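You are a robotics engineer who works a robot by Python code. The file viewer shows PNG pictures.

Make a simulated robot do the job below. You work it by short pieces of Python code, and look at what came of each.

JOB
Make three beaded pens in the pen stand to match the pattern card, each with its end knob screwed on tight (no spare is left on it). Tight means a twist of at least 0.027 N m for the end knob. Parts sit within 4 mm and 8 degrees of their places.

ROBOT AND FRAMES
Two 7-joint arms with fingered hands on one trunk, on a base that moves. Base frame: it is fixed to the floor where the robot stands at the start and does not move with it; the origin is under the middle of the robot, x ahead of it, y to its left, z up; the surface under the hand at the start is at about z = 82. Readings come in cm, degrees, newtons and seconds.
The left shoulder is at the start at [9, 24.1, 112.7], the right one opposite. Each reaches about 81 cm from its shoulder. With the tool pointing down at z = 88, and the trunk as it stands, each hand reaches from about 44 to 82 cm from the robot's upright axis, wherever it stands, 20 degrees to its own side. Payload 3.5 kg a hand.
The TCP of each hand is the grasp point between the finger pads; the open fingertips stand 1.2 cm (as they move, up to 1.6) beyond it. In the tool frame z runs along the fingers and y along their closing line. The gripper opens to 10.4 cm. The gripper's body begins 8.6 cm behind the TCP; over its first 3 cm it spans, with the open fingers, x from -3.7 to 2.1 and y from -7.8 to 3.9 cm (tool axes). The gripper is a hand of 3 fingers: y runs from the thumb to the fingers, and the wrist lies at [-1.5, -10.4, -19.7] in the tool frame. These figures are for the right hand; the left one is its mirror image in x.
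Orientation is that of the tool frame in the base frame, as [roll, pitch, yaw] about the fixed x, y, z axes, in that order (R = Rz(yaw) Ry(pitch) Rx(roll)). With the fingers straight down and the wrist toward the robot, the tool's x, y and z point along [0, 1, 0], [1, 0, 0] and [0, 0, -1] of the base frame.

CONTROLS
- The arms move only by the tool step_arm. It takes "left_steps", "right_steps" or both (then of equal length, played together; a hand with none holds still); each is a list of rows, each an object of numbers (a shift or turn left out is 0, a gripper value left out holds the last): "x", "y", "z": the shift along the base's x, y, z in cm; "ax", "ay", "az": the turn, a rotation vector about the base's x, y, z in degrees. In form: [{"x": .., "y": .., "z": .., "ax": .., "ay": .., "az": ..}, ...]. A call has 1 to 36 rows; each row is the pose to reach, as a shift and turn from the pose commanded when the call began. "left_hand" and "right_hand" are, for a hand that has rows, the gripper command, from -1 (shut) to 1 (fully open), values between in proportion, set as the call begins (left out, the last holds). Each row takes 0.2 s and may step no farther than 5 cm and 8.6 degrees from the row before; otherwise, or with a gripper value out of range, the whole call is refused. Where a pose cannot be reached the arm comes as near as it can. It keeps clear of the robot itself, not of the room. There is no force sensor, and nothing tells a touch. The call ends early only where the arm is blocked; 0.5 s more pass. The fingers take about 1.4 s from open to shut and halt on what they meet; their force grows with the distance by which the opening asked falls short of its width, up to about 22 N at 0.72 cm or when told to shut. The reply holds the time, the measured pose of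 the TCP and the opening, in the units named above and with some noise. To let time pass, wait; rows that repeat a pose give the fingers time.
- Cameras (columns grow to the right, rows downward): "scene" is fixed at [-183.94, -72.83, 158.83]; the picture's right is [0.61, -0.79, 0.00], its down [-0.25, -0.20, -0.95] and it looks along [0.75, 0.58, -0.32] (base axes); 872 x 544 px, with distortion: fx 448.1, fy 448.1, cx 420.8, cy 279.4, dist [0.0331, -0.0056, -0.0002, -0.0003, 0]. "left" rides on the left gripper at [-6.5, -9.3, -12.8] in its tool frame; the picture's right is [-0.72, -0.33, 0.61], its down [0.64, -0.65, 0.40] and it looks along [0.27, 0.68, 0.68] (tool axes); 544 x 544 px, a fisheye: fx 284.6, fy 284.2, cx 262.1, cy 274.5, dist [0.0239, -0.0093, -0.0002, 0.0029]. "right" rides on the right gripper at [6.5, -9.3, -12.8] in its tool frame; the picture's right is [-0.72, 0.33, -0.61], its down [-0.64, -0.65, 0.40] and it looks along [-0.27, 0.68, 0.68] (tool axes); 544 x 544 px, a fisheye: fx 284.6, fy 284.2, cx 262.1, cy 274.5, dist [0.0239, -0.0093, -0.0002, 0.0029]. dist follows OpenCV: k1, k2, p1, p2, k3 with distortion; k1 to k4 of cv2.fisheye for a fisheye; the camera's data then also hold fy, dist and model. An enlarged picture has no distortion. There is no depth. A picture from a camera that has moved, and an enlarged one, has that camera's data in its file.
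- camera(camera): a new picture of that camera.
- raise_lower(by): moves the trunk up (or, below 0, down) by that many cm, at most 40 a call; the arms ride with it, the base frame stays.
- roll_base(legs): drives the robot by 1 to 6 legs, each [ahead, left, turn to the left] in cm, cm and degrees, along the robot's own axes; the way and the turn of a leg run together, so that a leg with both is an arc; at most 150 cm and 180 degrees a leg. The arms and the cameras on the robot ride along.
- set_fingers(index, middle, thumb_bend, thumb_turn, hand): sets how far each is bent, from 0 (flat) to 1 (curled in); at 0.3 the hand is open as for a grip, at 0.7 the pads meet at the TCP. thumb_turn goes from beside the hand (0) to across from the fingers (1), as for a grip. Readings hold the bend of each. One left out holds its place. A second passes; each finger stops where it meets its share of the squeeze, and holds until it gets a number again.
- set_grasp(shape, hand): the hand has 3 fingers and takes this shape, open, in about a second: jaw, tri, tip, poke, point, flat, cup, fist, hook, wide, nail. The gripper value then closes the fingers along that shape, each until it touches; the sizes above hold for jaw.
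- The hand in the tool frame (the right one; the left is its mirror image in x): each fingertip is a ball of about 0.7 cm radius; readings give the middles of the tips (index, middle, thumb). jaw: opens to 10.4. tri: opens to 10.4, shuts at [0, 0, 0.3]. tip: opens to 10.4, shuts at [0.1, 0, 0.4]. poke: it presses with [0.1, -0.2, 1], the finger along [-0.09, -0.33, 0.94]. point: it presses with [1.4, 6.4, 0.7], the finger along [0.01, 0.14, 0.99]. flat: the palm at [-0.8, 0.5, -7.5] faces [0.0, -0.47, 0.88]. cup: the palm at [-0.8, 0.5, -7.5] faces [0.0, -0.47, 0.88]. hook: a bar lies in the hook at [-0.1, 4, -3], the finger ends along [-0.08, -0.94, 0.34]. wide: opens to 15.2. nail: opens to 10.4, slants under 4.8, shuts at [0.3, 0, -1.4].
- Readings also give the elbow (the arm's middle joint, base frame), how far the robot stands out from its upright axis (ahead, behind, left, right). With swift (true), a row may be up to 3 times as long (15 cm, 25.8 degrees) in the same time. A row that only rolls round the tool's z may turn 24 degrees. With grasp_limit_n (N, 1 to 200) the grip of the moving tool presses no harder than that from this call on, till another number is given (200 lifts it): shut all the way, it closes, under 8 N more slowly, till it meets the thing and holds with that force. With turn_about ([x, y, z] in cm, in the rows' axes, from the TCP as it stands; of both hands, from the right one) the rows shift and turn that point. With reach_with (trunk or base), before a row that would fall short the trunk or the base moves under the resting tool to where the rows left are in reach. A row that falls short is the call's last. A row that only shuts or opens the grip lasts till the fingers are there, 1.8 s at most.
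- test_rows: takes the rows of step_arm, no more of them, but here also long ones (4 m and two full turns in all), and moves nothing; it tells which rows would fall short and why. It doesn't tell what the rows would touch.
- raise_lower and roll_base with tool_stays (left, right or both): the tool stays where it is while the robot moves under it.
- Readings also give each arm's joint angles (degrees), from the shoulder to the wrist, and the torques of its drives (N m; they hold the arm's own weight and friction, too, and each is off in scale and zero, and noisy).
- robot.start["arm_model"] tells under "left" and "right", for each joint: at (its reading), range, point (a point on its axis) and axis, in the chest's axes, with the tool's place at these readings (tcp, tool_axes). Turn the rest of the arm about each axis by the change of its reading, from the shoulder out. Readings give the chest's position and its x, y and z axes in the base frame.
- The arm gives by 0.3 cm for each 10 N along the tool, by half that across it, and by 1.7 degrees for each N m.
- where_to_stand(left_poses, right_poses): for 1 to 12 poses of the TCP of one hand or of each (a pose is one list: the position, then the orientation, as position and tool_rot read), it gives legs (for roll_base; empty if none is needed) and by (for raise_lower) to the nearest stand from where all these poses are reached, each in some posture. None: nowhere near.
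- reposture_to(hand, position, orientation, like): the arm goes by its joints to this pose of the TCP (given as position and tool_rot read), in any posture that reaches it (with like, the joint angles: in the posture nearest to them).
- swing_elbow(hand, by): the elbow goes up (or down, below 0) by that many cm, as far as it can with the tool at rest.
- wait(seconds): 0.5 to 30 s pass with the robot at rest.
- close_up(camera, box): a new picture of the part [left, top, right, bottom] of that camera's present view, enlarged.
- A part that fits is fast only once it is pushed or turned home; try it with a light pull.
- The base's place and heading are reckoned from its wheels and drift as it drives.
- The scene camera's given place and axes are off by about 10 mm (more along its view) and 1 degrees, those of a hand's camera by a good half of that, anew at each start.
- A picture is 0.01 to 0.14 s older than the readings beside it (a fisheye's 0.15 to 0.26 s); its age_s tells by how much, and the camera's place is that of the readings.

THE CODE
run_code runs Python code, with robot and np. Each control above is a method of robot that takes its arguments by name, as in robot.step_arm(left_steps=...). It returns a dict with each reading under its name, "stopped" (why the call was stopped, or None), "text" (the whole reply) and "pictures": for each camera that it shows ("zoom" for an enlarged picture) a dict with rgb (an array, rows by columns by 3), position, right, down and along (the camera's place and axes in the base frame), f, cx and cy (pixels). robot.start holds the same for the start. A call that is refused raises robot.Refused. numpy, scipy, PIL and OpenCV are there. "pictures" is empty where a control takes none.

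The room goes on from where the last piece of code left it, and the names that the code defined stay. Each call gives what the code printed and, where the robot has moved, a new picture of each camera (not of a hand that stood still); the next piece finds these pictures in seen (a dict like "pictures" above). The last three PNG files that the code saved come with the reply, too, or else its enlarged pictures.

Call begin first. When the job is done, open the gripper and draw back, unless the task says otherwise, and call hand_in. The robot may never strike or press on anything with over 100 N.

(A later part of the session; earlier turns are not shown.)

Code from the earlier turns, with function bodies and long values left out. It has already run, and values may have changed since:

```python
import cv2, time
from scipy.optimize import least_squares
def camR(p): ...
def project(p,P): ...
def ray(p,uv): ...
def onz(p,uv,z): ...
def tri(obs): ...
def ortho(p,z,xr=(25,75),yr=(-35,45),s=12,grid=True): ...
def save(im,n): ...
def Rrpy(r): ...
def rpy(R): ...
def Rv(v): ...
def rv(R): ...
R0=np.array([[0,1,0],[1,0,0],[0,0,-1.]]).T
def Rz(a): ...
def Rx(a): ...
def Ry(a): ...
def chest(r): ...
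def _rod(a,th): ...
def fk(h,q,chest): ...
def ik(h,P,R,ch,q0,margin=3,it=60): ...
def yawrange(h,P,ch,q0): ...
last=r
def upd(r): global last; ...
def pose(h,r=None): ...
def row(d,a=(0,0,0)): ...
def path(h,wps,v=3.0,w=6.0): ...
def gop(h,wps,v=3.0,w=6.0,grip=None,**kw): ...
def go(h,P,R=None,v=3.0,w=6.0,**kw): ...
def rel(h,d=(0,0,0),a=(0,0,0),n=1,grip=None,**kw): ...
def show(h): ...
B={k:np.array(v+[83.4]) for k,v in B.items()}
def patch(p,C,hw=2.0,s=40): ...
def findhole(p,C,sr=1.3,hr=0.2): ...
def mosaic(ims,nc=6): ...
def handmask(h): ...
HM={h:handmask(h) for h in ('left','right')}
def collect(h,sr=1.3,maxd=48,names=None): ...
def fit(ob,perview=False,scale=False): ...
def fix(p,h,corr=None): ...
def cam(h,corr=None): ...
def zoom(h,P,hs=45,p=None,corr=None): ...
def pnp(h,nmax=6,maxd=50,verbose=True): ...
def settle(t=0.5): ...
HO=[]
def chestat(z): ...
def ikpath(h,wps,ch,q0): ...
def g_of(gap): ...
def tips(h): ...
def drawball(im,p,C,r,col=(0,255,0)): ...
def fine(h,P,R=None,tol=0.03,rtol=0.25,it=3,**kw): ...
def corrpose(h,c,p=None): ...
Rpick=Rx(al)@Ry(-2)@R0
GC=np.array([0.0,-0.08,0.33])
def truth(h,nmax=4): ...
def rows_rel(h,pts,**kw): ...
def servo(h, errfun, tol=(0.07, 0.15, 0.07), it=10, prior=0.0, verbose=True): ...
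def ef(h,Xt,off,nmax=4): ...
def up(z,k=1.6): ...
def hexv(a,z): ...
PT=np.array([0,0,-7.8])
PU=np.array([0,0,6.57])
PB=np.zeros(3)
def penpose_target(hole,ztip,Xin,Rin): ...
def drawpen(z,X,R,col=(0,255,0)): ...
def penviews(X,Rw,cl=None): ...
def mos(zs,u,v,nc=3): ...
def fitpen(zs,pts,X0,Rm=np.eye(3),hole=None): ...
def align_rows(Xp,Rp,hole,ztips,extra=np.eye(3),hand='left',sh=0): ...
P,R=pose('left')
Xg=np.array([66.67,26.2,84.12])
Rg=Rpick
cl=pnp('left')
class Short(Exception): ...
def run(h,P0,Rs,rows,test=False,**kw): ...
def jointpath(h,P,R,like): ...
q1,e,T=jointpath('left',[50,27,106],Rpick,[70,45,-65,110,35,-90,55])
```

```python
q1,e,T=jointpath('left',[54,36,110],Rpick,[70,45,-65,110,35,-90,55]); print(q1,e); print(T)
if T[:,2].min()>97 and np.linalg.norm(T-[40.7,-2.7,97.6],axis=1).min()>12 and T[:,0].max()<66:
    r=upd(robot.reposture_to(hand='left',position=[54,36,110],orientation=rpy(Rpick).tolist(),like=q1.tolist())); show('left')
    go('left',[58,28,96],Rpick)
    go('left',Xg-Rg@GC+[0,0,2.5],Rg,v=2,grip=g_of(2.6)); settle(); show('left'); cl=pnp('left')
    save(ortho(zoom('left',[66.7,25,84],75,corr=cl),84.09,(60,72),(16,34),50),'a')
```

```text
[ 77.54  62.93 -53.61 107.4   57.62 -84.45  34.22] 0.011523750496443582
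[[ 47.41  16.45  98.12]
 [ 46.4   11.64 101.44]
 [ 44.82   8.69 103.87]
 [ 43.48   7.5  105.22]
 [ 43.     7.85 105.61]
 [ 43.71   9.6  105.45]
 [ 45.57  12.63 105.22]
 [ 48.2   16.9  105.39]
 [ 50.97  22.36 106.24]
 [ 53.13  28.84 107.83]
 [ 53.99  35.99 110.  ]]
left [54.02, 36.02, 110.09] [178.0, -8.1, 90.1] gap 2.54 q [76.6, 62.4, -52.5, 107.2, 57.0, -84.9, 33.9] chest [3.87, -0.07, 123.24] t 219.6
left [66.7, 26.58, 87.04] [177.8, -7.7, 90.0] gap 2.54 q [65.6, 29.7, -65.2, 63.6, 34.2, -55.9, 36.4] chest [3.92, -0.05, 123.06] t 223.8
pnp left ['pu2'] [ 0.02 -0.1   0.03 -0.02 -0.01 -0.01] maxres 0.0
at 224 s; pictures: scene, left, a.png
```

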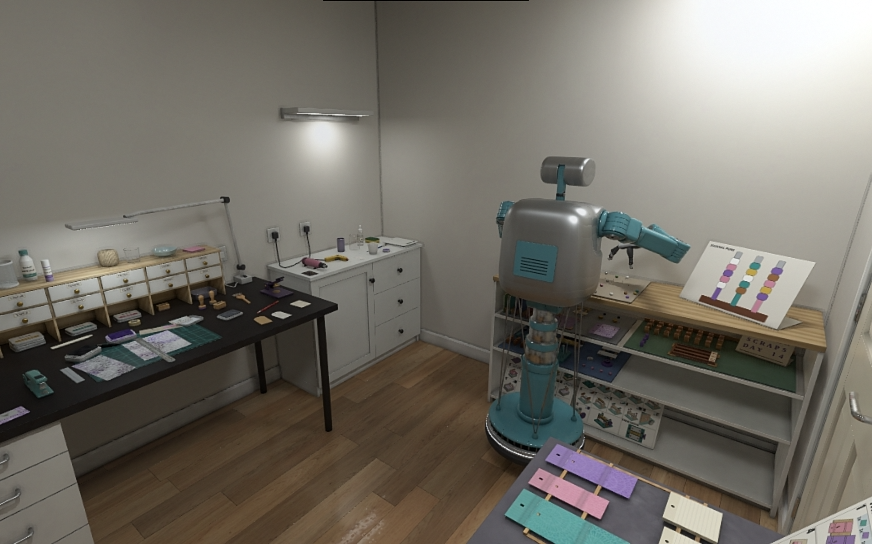

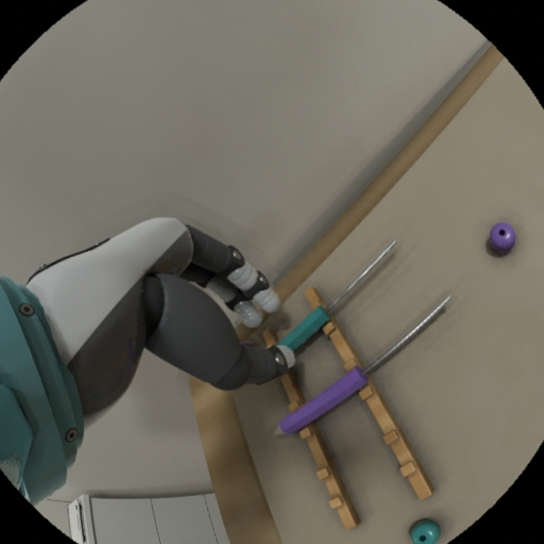

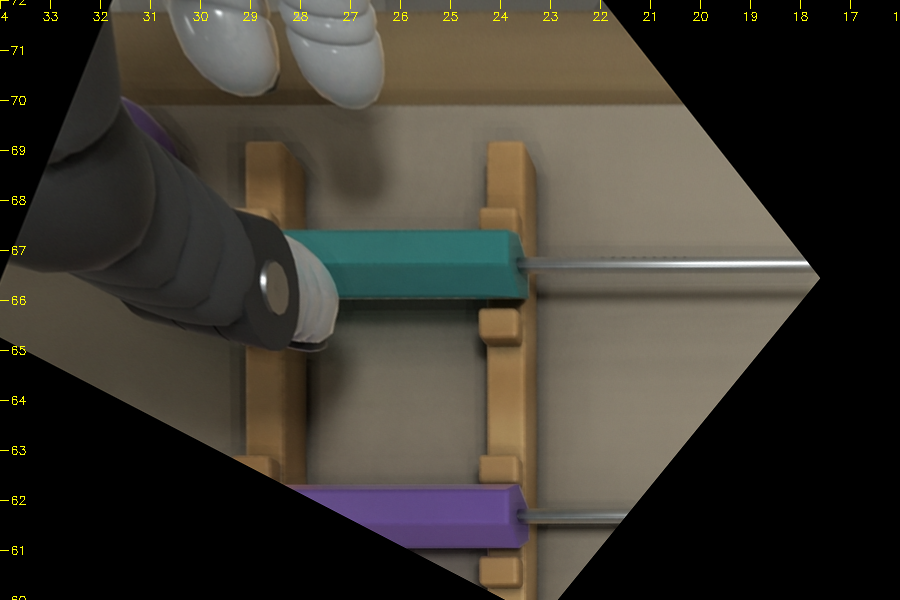

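```python
LINES={'teal':(66.69,(80,98)),'purple':(61.66,(120,140))}
def linerays(h,p):
    out=[]
    for k,(x0,hr) in LINES.items():
        z=zoom(h,[x0,24.9,84.09],35,p); im,W=patch(z,np.array([x0,24.8,84.09]),1.2,60)
        hsv=cv2.cvtColor(im,cv2.COLOR_RGB2HSV); m=(hsv[...,0]>=hr[0])&(hsv[...,0]<=hr[1])&(hsv[...,1]>70)
        cs=[];ws=[]
        for j in range(60,100):
            i=np.nonzero(m[:,j])[0]
            if len(i)>55: cs.append((W[i[0],j]+W[i[-1],j])/2); ws.append(len(i)/60)
        if len(cs)>15 and 1.1<np.median(ws)<1.65:
            d=np.median(cs,0)-z['position']; out.append((x0,d/np.linalg.norm(d)))
    return out
def pnp(h,nmax=6,maxd=50,verbose=True,lines=False):
    p=cam(h); cand=[]
    for k,C in B.items():
        u,v=project(p,C); d=C-p['position']; D=np.linalg.norm(d)
        if not(20<u<524 and 20<v<524) or np.hypot(u-262,v-274)>280 or HM[h][int(v),int(u)] or D>maxd or -d[2]/D<0.4: continue
        cand.append((D,k))
    ob=[]
    for D,k in sorted(cand):
        z=zoom(h,B[k],max(22,int(285*2.0/D)),p)
        try: X,sc,rad,im=findhole(z,B[k],0.55)
        except Exception: continue
        if sc>0.45 and 0.185<rad<0.215: d=X-z['position']; ob.append((k,d/np.linalg.norm(d)))
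        if len(ob)>=nmax: break
    ls=linerays(h,p) if lines else []
    def res(v):
        R=Rv(v[3:]); o=[np.cross(B[k]-p['position']-v[:3],R@d)/0.004 for k,d in ob]
        for x0,d in ls:
            n=np.cross(R@d,[0,1,0]); o.append([(np.array([x0,0,84.09])-p['position']-v[:3])@n/np.linalg.norm(n)/0.012])
        return np.concatenate(o+[v/.1])
    s=least_squares(res,np.zeros(6),loss='soft_l1')
    if verbose: print('pnp',h,[k for k,d in ob],len(ls),s.x,'maxres',(np.abs(s.fun[:-6]).max()).round(1) if ob else None)
    return s.x
def ef(h,Xt,off,nmax=4,**kw):
    def f():
        P,R=corrpose(h,pnp(h,nmax,verbose=False,**kw)); return np.array(Xt)-(P+R@off)
    return f
print(pnp('left',lines=True))
GC=np.array([0.0,-0.05,0.33]); Xg=np.array([66.69,26.25,84.12])
d=ef('left',Xg+[0,0,2.5],GC,lines=True)(); print(d)
rel('left',d*[.7,.7,.7]); rel('left',[0,0,-2.5],n=5); settle(); pnp('left',lines=True)
ok,d,m=servo('left',ef('left',Xg,GC,lines=True),(0.07,0.15,0.07)); print(ok)
save(mosaic([zoom('left',Xg,55)['rgb'],zoom('right',Xg,22)['rgb']]),'a')
```

```text
pnp left ['pu2'] 2 [ 0.07 -0.14 -0.09 -0.04  0.01 -0.01] maxres 0.6
[ 0.07 -0.14 -0.09 -0.04  0.01 -0.01]
[-0.04 -0.22  0.01]
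pnp left ['pu2'] 2 [ 0.16 -0.13 -0.11 -0.03  0.01 -0.03] maxres 0.8
  err [-0.04 -0.01  0.05]
True
at 226 s; pictures: scene, left, a.png
```

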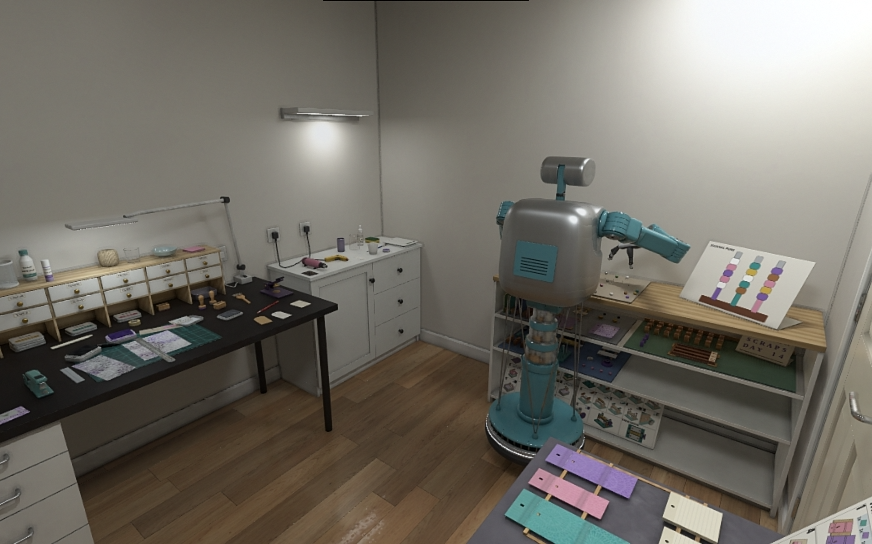

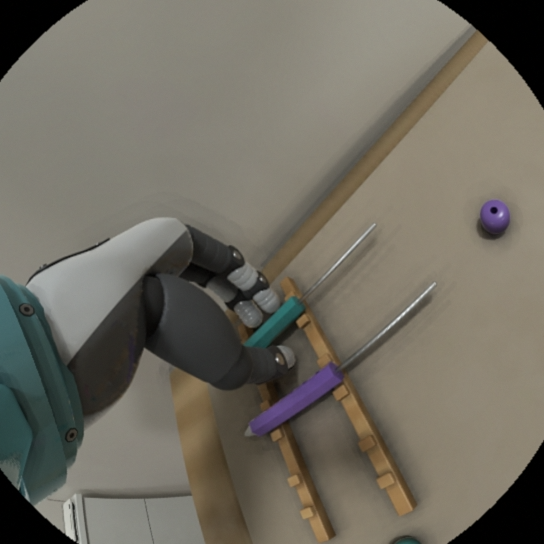

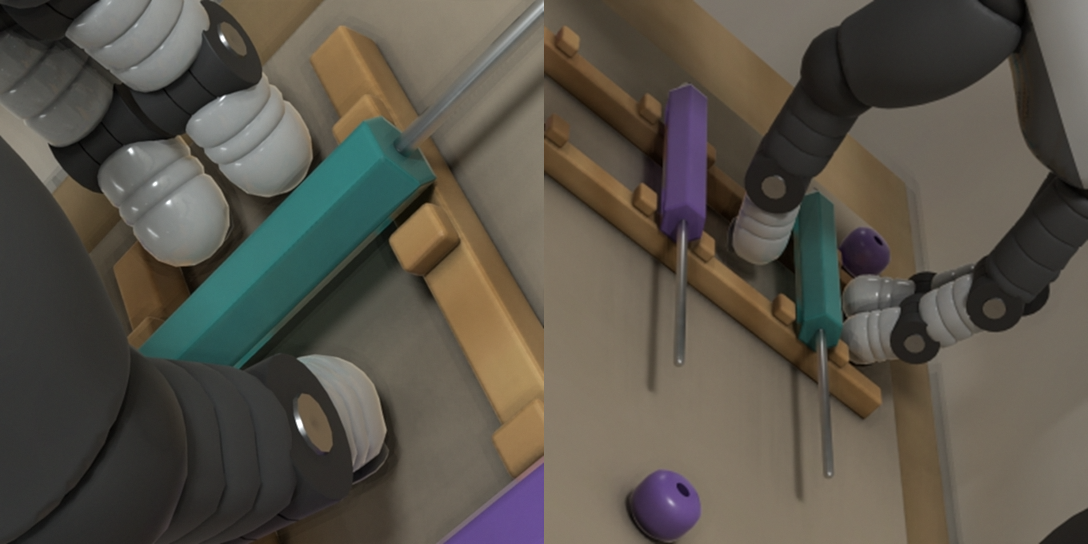

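```python
rel('left',grip=g_of(1.7)); 
rel('left',grip=-1,grasp_limit_n=3.5); print(last['left_fingertips'],last['left_finger_gap']); a=zoom('left',Xg,55)['rgb']
if last['left_finger_gap']>1.0:
    rel('left',[0,0,2.4],n=3); print(last['left_fingertips'],last['left_finger_gap'])
save(mosaic([a,zoom('left',pose('left')[0],55)['rgb']]),'a')
```

```text
[[-0.78, 1.06, 0.38], [0.84, 1.14, 0.37], [-0.02, -1.43, 0.29]] 0.98
at 228 s; pictures: scene, left, a.png
```

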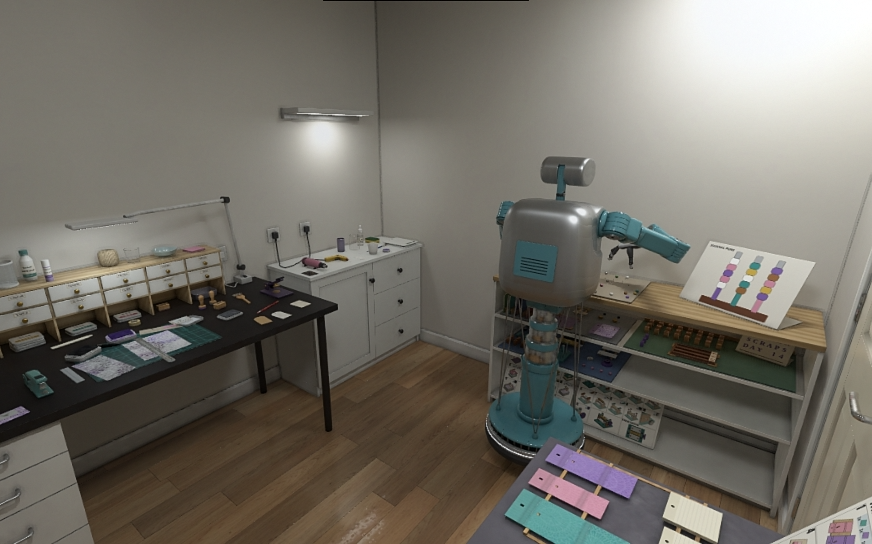

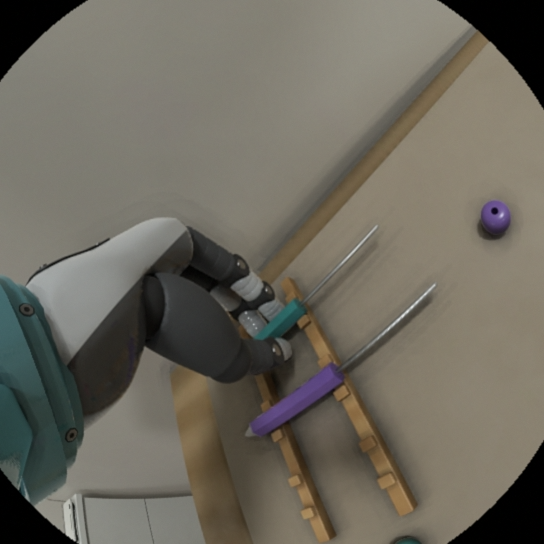

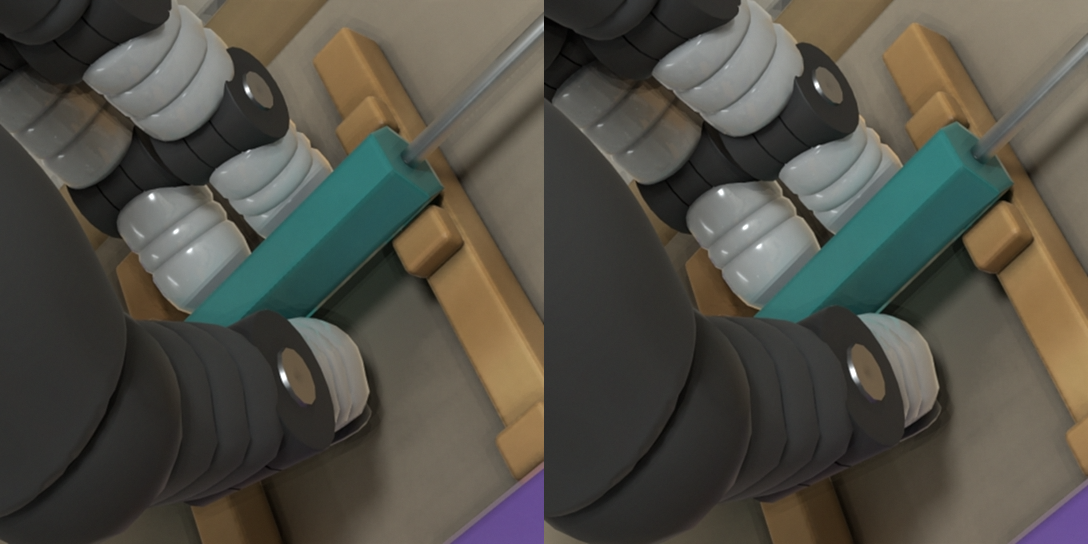

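```python
rel('left',[0,0,2.4],n=4); print(last['left_fingertips'],last['left_finger_gap'])
save(mosaic([zoom('left',pose('left')[0],55)['rgb'],zoom('right',pose('left')[0],22)['rgb']]),'a')
```

```text
[[-0.92, 0.91, 0.39], [0.78, 1.14, 0.42], [-0.02, -1.43, 0.29]] 0.73
at 229 s; pictures: scene, left, a.png
```

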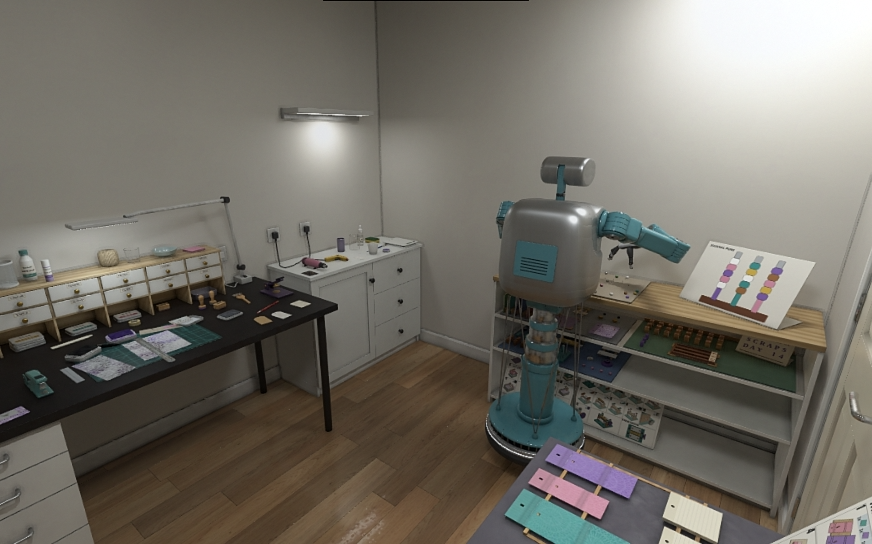

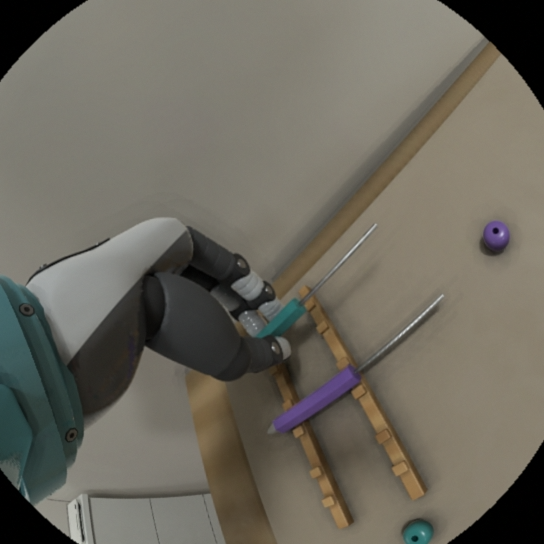

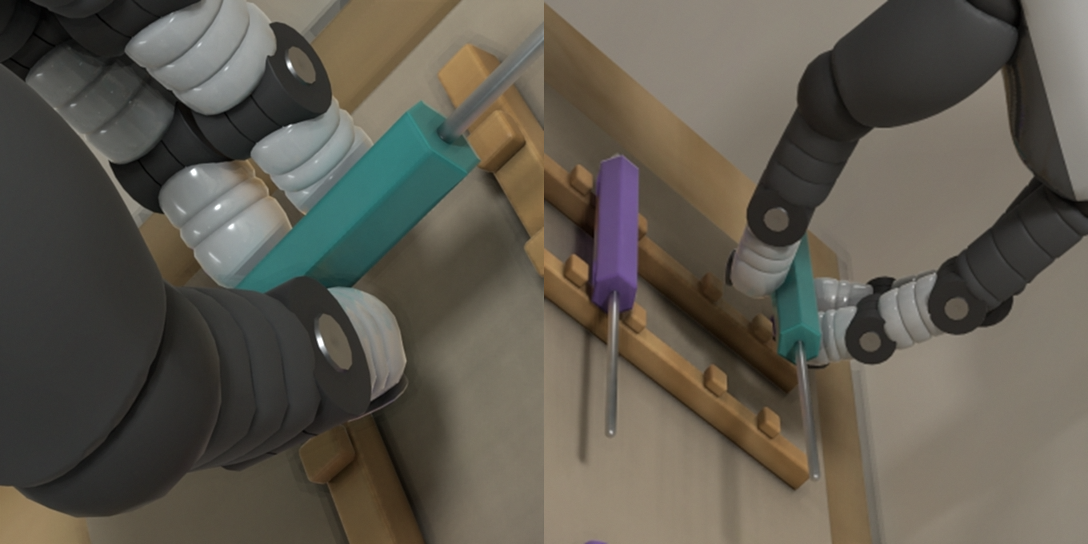

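```python
Rins2=Rx(-85)@Rpick
wps=[([62,25,93],None),([48,16,100],Rins2),([40.7,4.2,95.3],Rins2)]
t=gop('left',wps,v=3,w=6,test=True); print(t)
if t.startswith('every'):
    gop('left',wps,v=3,w=6); show('left'); print(last['left_fingertips'])
    cr=pnp('right')
    Rin=(Rx(8)@Ry(-2)@R0).T@Rx(90); Xin=np.array([0,-0.1,0.3])+Rin[:,2]*2.6
    P,R=pose('left'); X=P+R@Xin; Rw=R@Rin; zs=penviews(X,Rw)
```

```text
every row is in reach
left fingertips at the last pose, as now bent (base frame): [[41.7, 3.6, 96.1], [41.9, 4.0, 94.4], [39.4, 3.8, 95.2]]
left [40.83, 4.13, 95.35] [177.0, 77.0, 88.9] gap 0.67 q [43.8, 55.2, -82.2, 119.7, 121.0, 18.6, 10.4] chest [3.93, -0.04, 123.02] t 234.6
[[-0.92, 0.91, 0.39], [0.87, 0.94, 0.46], [-0.06, -1.38, 0.31]]
pnp right ['pi3', 'te2', 'ye1', 'br1', 'pu2'] 0 [-0.07 -0.01 -0.09 -0.01 -0.11 -0.06] maxres 0.4
at 235 s; pictures: scene, left, a.png
```

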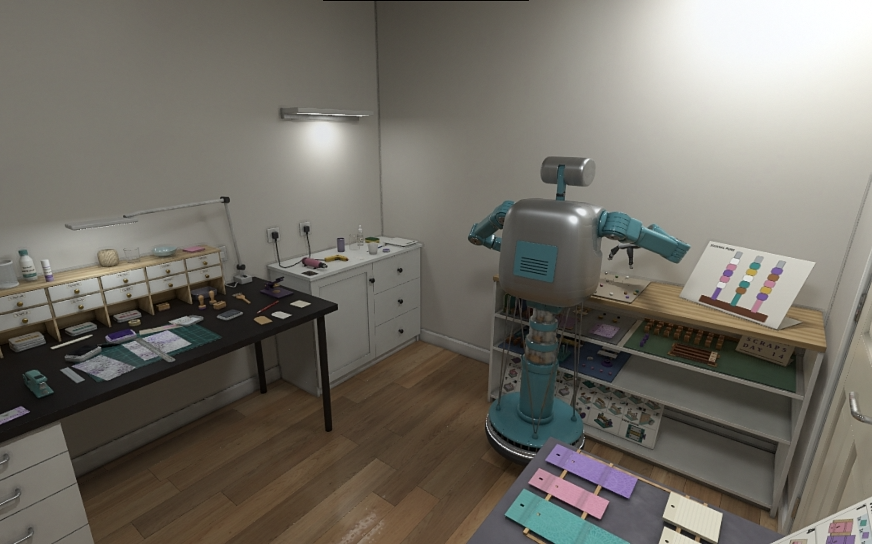

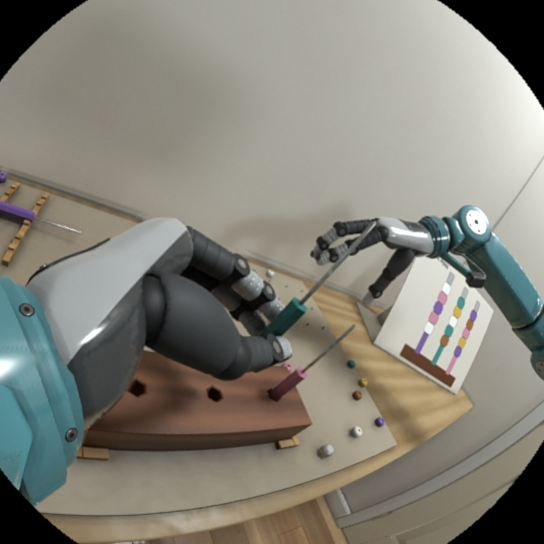

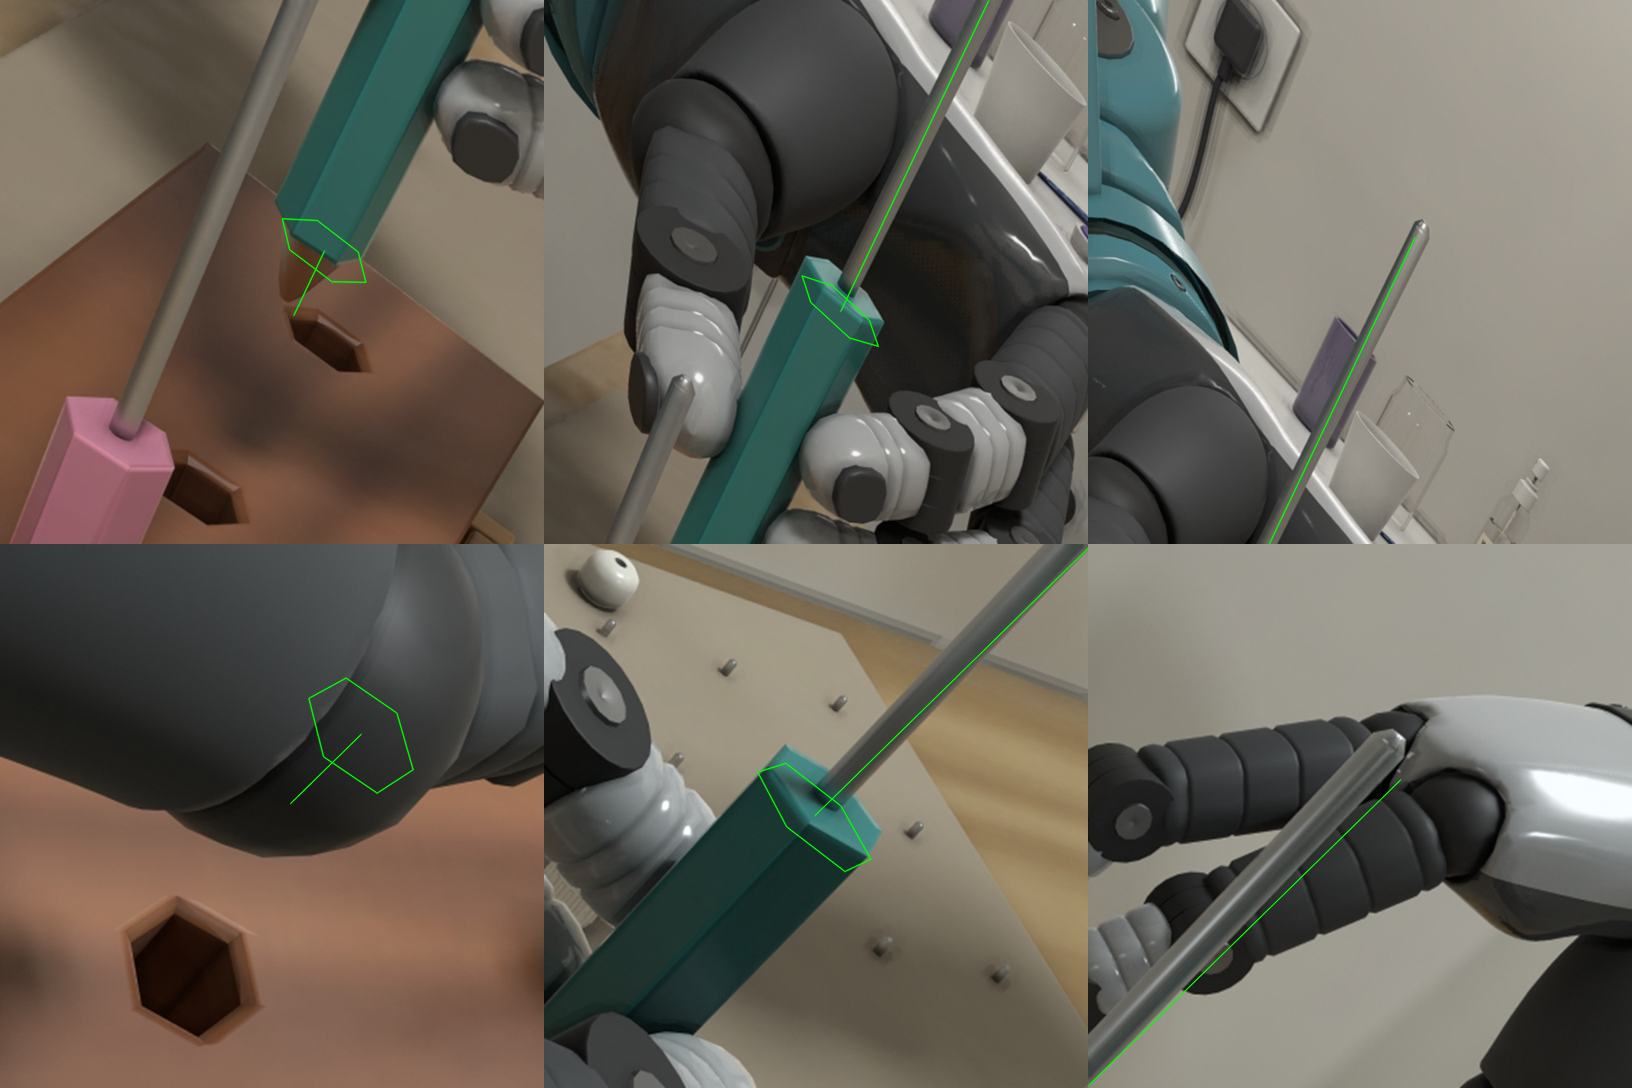

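```python
pts=[((286,300),PT),((847,292),PB),((1422,221),PU),((826,803),PB),((1398,735),PU)]
pts+=[(uv,hexv(a,-6.6)) for uv,a in zip([(276,199),(289,230),(338,263),(362,253)],(180,-120,-60,0))]
pts+=[(uv,hexv(a,0)) for uv,a in zip([(764,768),(787,745),(881,831),(868,861),(805,829)],(60,0,-120,180,120))]
hc=np.mean([(122,928),(176,896),(246,935),(264,1008),(205,1047),(133,1009)],0)
Xp,Rp,sh=fitpen(zs,pts,X,hole=(hc,np.r_[HO[1][:2],86.97]))
P,R=pose('left'); Xin=R.T@(Xp-P-sh); Rin=R.T@Rp; print('in hand',Xin,Rin[:,2], 'axis at grip',Xin-Rin[:,2]*Xin[0]/Rin[0,2])
Pt,Rt=penpose_target(HO[1],87.7,Xin,Rin); print(Pt,rpy(Rt))
print(gop('left',[(Pt,Rt),(Pt-[0,0,4],Rt)],test=True))
```

```text
res [0.07 0.06 0.04 0.03 0.04 0.03 0.06 0.02 0.04 0.02 0.03 0.02 0.03 0.04 0.03] leftshift [-0.04  0.11 -0.01]
pen top [40.61  3.85 98.09] rot [ 3.38 -0.07 13.17] tip [40.57  4.3  90.3 ]
in hand [-2.77 -0.15 -0.24] [-0.99  0.02 -0.17] axis at grip [ 0.   -0.2   0.23]
[40.94  3.99 92.74] [174.73  80.34  73.49]
every row is in reach
left fingertips at the last pose, as now bent (base frame): [[41.6, 3.3, 89.5], [41.8, 3.6, 87.8], [39.4, 4.0, 88.7]]
at 235 s; pictures: scene
```

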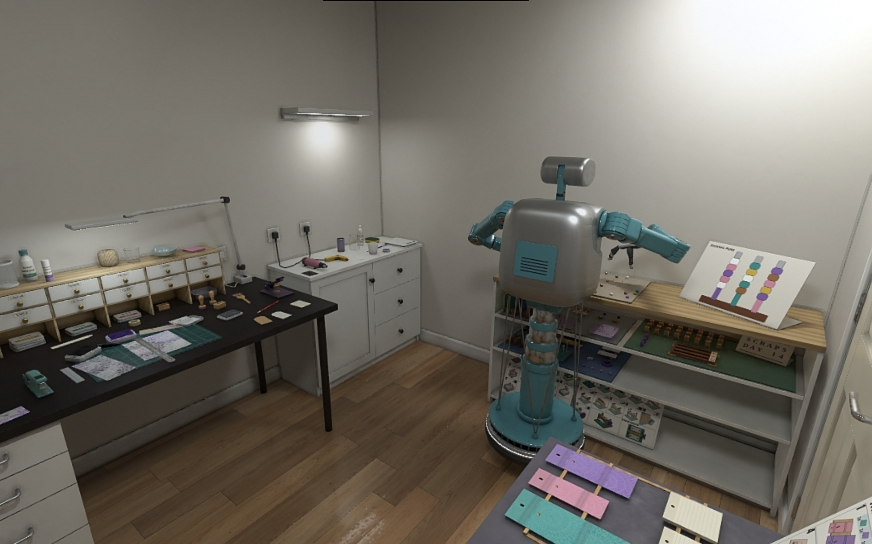

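```python
go('left',Pt-sh*0.5,Rt,v=1,w=4); show('left')
P,R=pose('left'); X=P+R@Xin; Rw=R@Rin; zs=penviews(X,Rw)
```

```text
left [40.74, 4.16, 92.81] [175.0, 80.5, 73.6] gap 0.67 q [59.2, 50.9, -100.4, 104.0, 57.2, 22.6, 80.6] chest [3.95, -0.06, 123.07] t 235.7
at 236 s; pictures: scene, left, a.png
```

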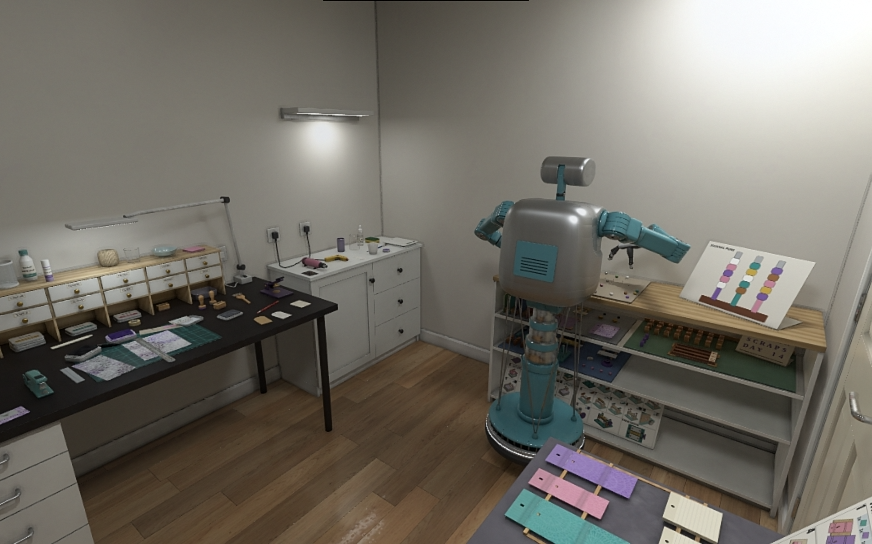

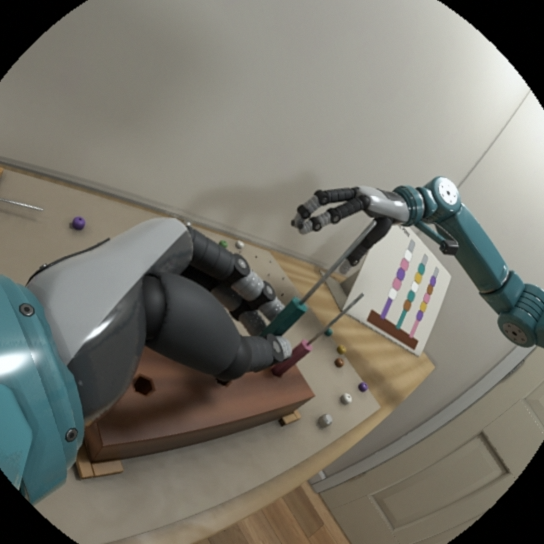

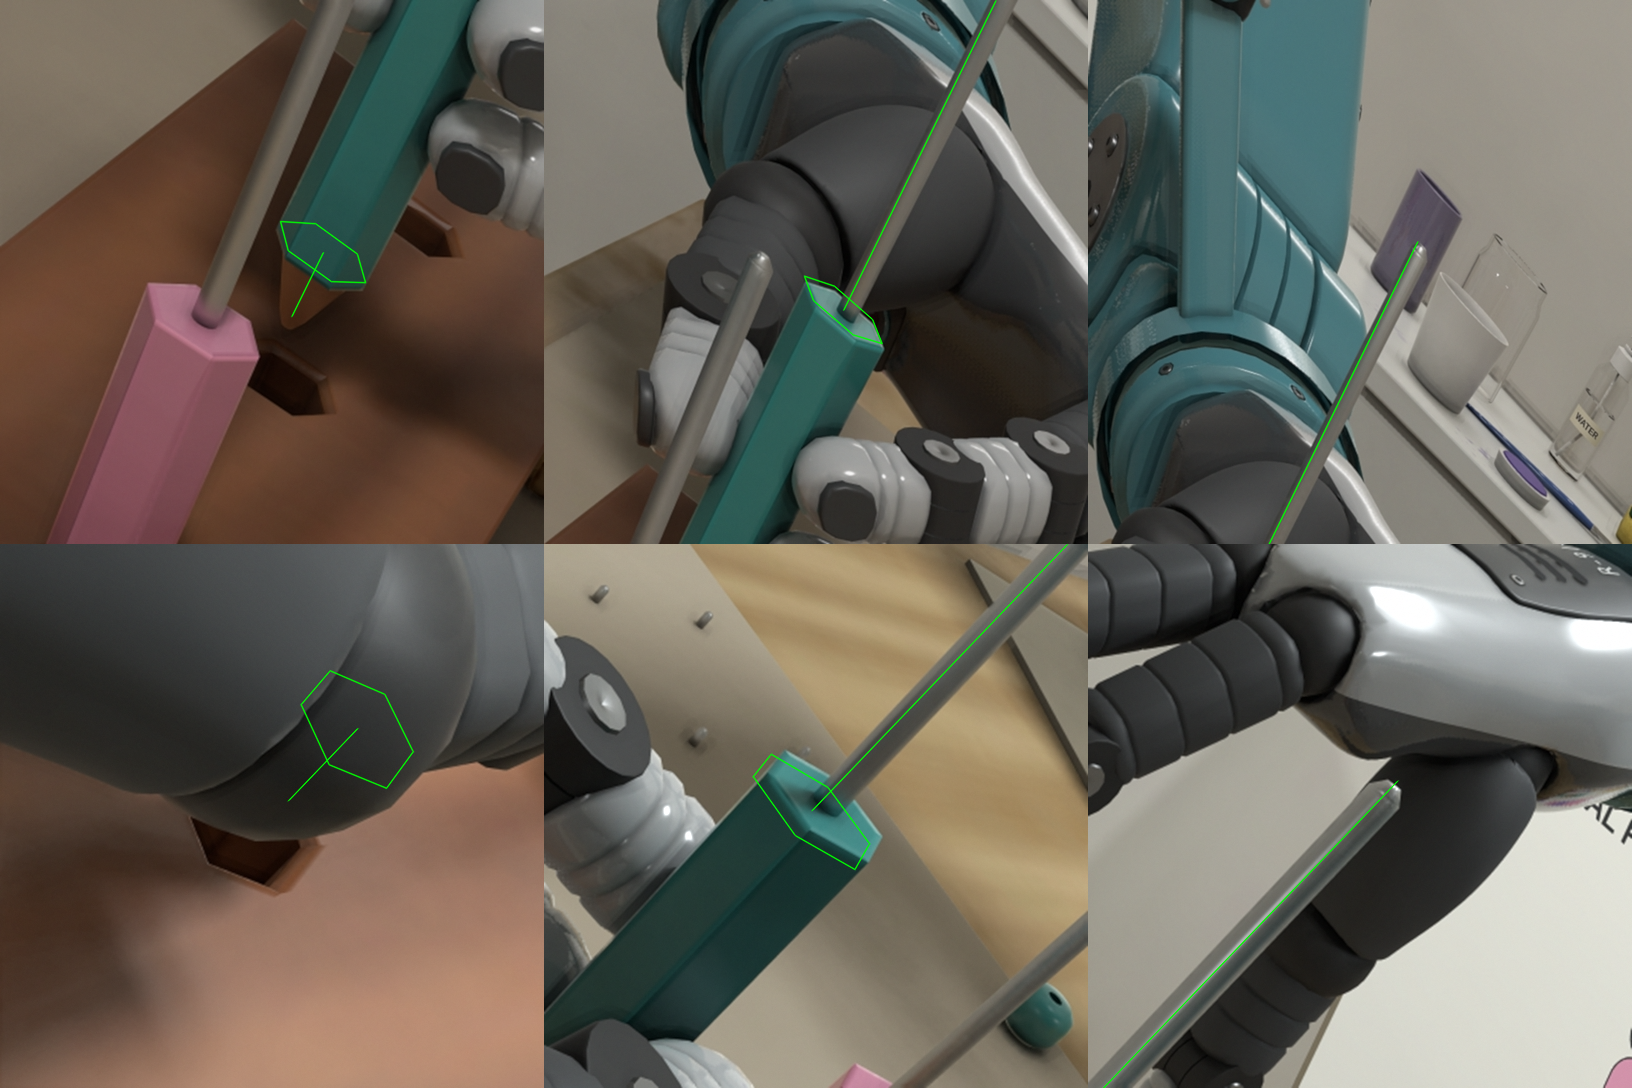

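```python
rel('left',[0.1,-0.05,-1.7],n=4); show('left')
P,R=pose('left'); X=P+R@Xin; Rw=R@Rin; print(X+Rw@PT)
save(mosaic([drawpen(zoom('right',[40.7,3.8,88],24,corr=cr),X,Rw),drawpen(zoom('left',[40.7,3.8,87],30),X,Rw)]),'a')
```

```text
left [40.9, 3.98, 90.98] [175.5, 80.5, 74.2] gap 0.67 q [58.3, 49.0, -101.6, 100.3, 55.7, 24.9, 81.6] chest [3.93, -0.05, 123.07] t 236.8
[40.65  3.78 85.95]
at 237 s; pictures: scene, left, a.png
```

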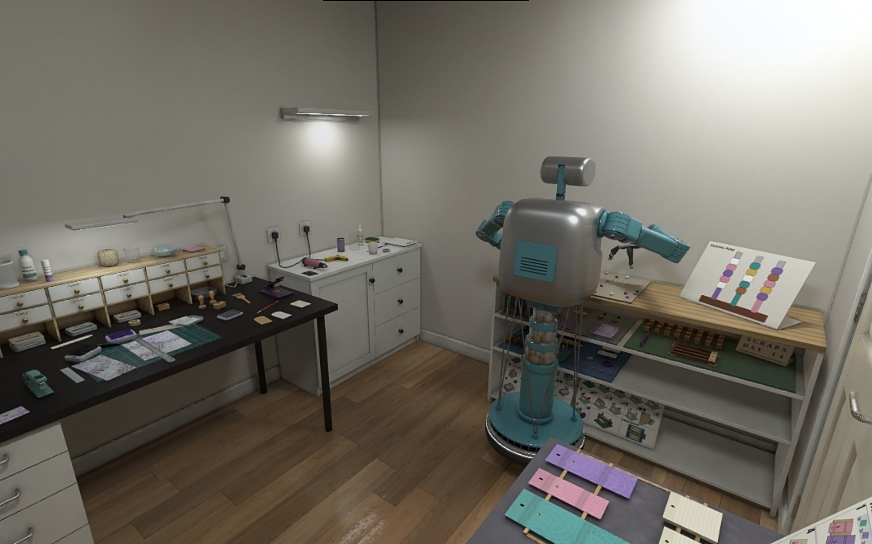

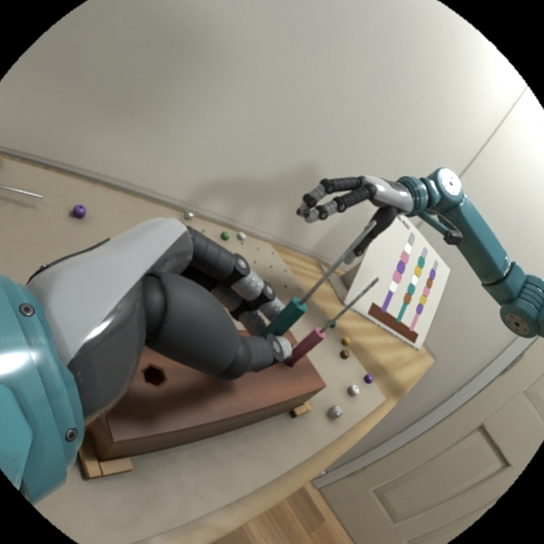

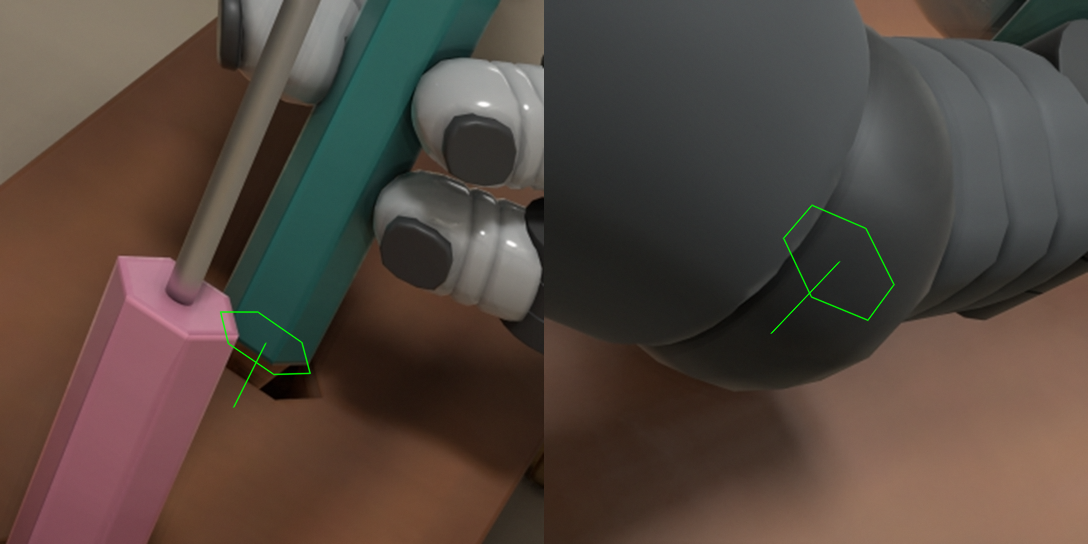

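```python
rel('left',[0.03,0,-1.5],n=6); show('left')
P,R=pose('left'); X=P+R@Xin; Rw=R@Rin; print(X+Rw@PT)
save(mosaic([drawpen(zoom('right',[40.7,3.8,89.5],28,corr=cr),X,Rw),drawpen(zoom('left',X,40),X,Rw)]),'a')
```

```text
left [40.91, 3.89, 89.5] [175.6, 80.4, 74.2] gap 0.67 q [57.4, 47.2, -102.5, 96.9, 54.4, 27.0, 82.5] chest [3.93, -0.05, 123.07] t 238.3
[40.66  3.7  84.47]
at 238 s; pictures: scene, left, a.png
```

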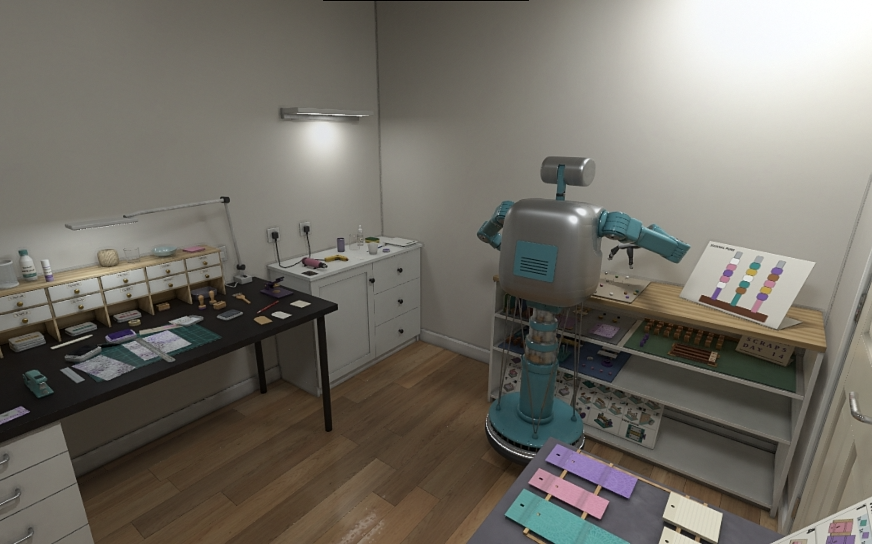

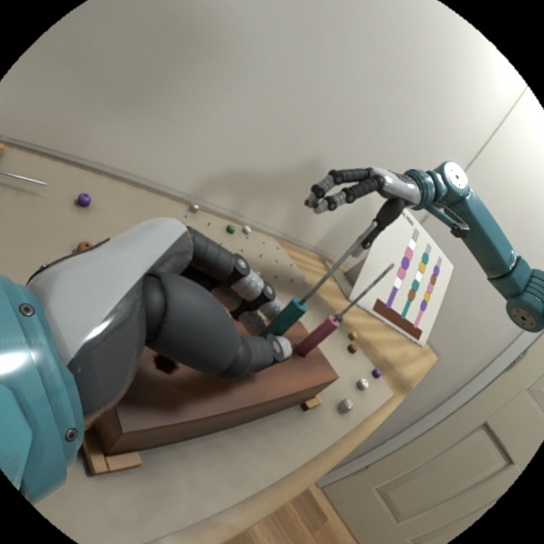

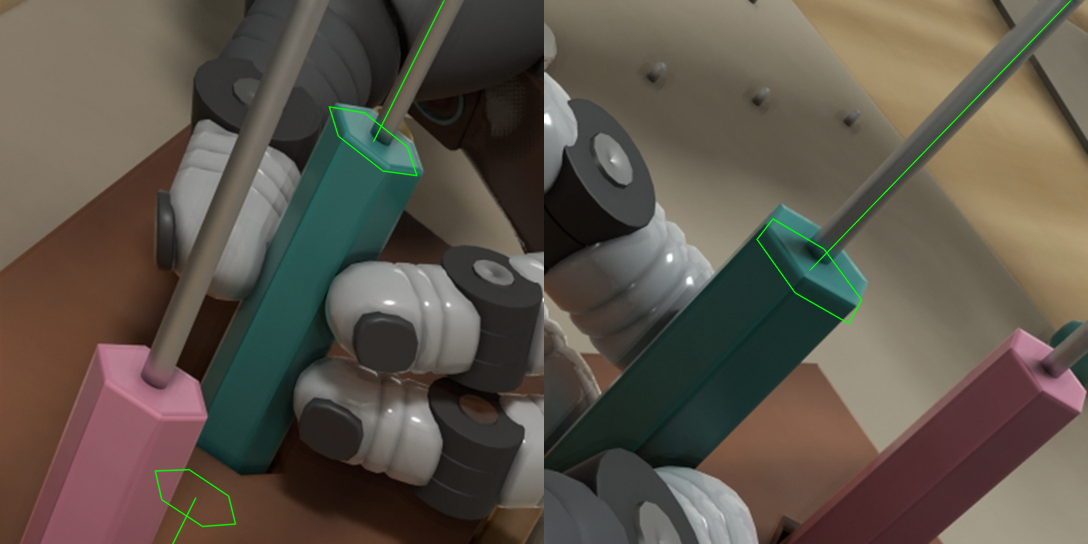

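```python
rel('left',grip=g_of(2.6)); settle()
a=zoom('right',[40.7,3.8,89.5],28,corr=cr)['rgb']
P,R=pose('left')
wps=[(P-R[:,2]*4+[0,0,0.5],R,1.0),([46,20,99],R,2.5)]
print(gop('left',wps,test=True)); gop('left',wps); show('left')
save(mosaic([a,zoom('right',[40.7,1,92],60,corr=cr)['rgb']]),'a')
print(gop('left',[([56,26,98],Rpick)],test=True))
q1,e,T=jointpath('left',[54,36,110],Rpick,[70,45,-65,110,35,-90,55]); print(q1,e); print(T)
```

```text
every row is in reach
left fingertips at the last pose, as now bent (base frame): [[48.0, 19.1, 99.7], [48.0, 19.4, 98.1], [44.0, 20.1, 99.0]]
left [46.13, 20.09, 98.93] [175.6, 80.4, 74.2] gap 2.36 q [84.1, 65.5, -118.3, 93.3, 30.6, 42.5, 120.9] chest [3.92, -0.04, 123.07] t 243.1
left hand would fall short: row 8, 9, 10, 11, 12, 13, 14, 15 (row 8: joint 3, 7 at its end (1 is at the shoulder); short by 0.7 cm and 6.0 degrees; another posture of the arm reaches the last pose; with reach_with the robot looks for a place from which the rows are in reach)
left fingertips at the last pose, as now bent (base frame): [[58.0, 25.2, 97.6], [58.0, 26.8, 97.8], [53.9, 25.9, 97.6]]
[ 77.62  62.87 -53.6  107.31  57.62 -84.51  34.16] 0.011480155647763852
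[[ 46.09  19.96  98.96]
 [ 50.59  19.91  99.38]
 [ 54.53  20.55 100.13]
 [ 57.72  21.78 101.1 ]
 [ 60.02  23.45 102.2 ]
 [ 61.34  25.42 103.36]
 [ 61.67  27.55 104.56]
 [ 61.02  29.73 105.8 ]
 [ 59.46  31.89 107.09]
 [ 57.08  33.97 108.48]
 [ 53.99  35.99 110.  ]]
at 243 s; pictures: scene, left, a.png
```

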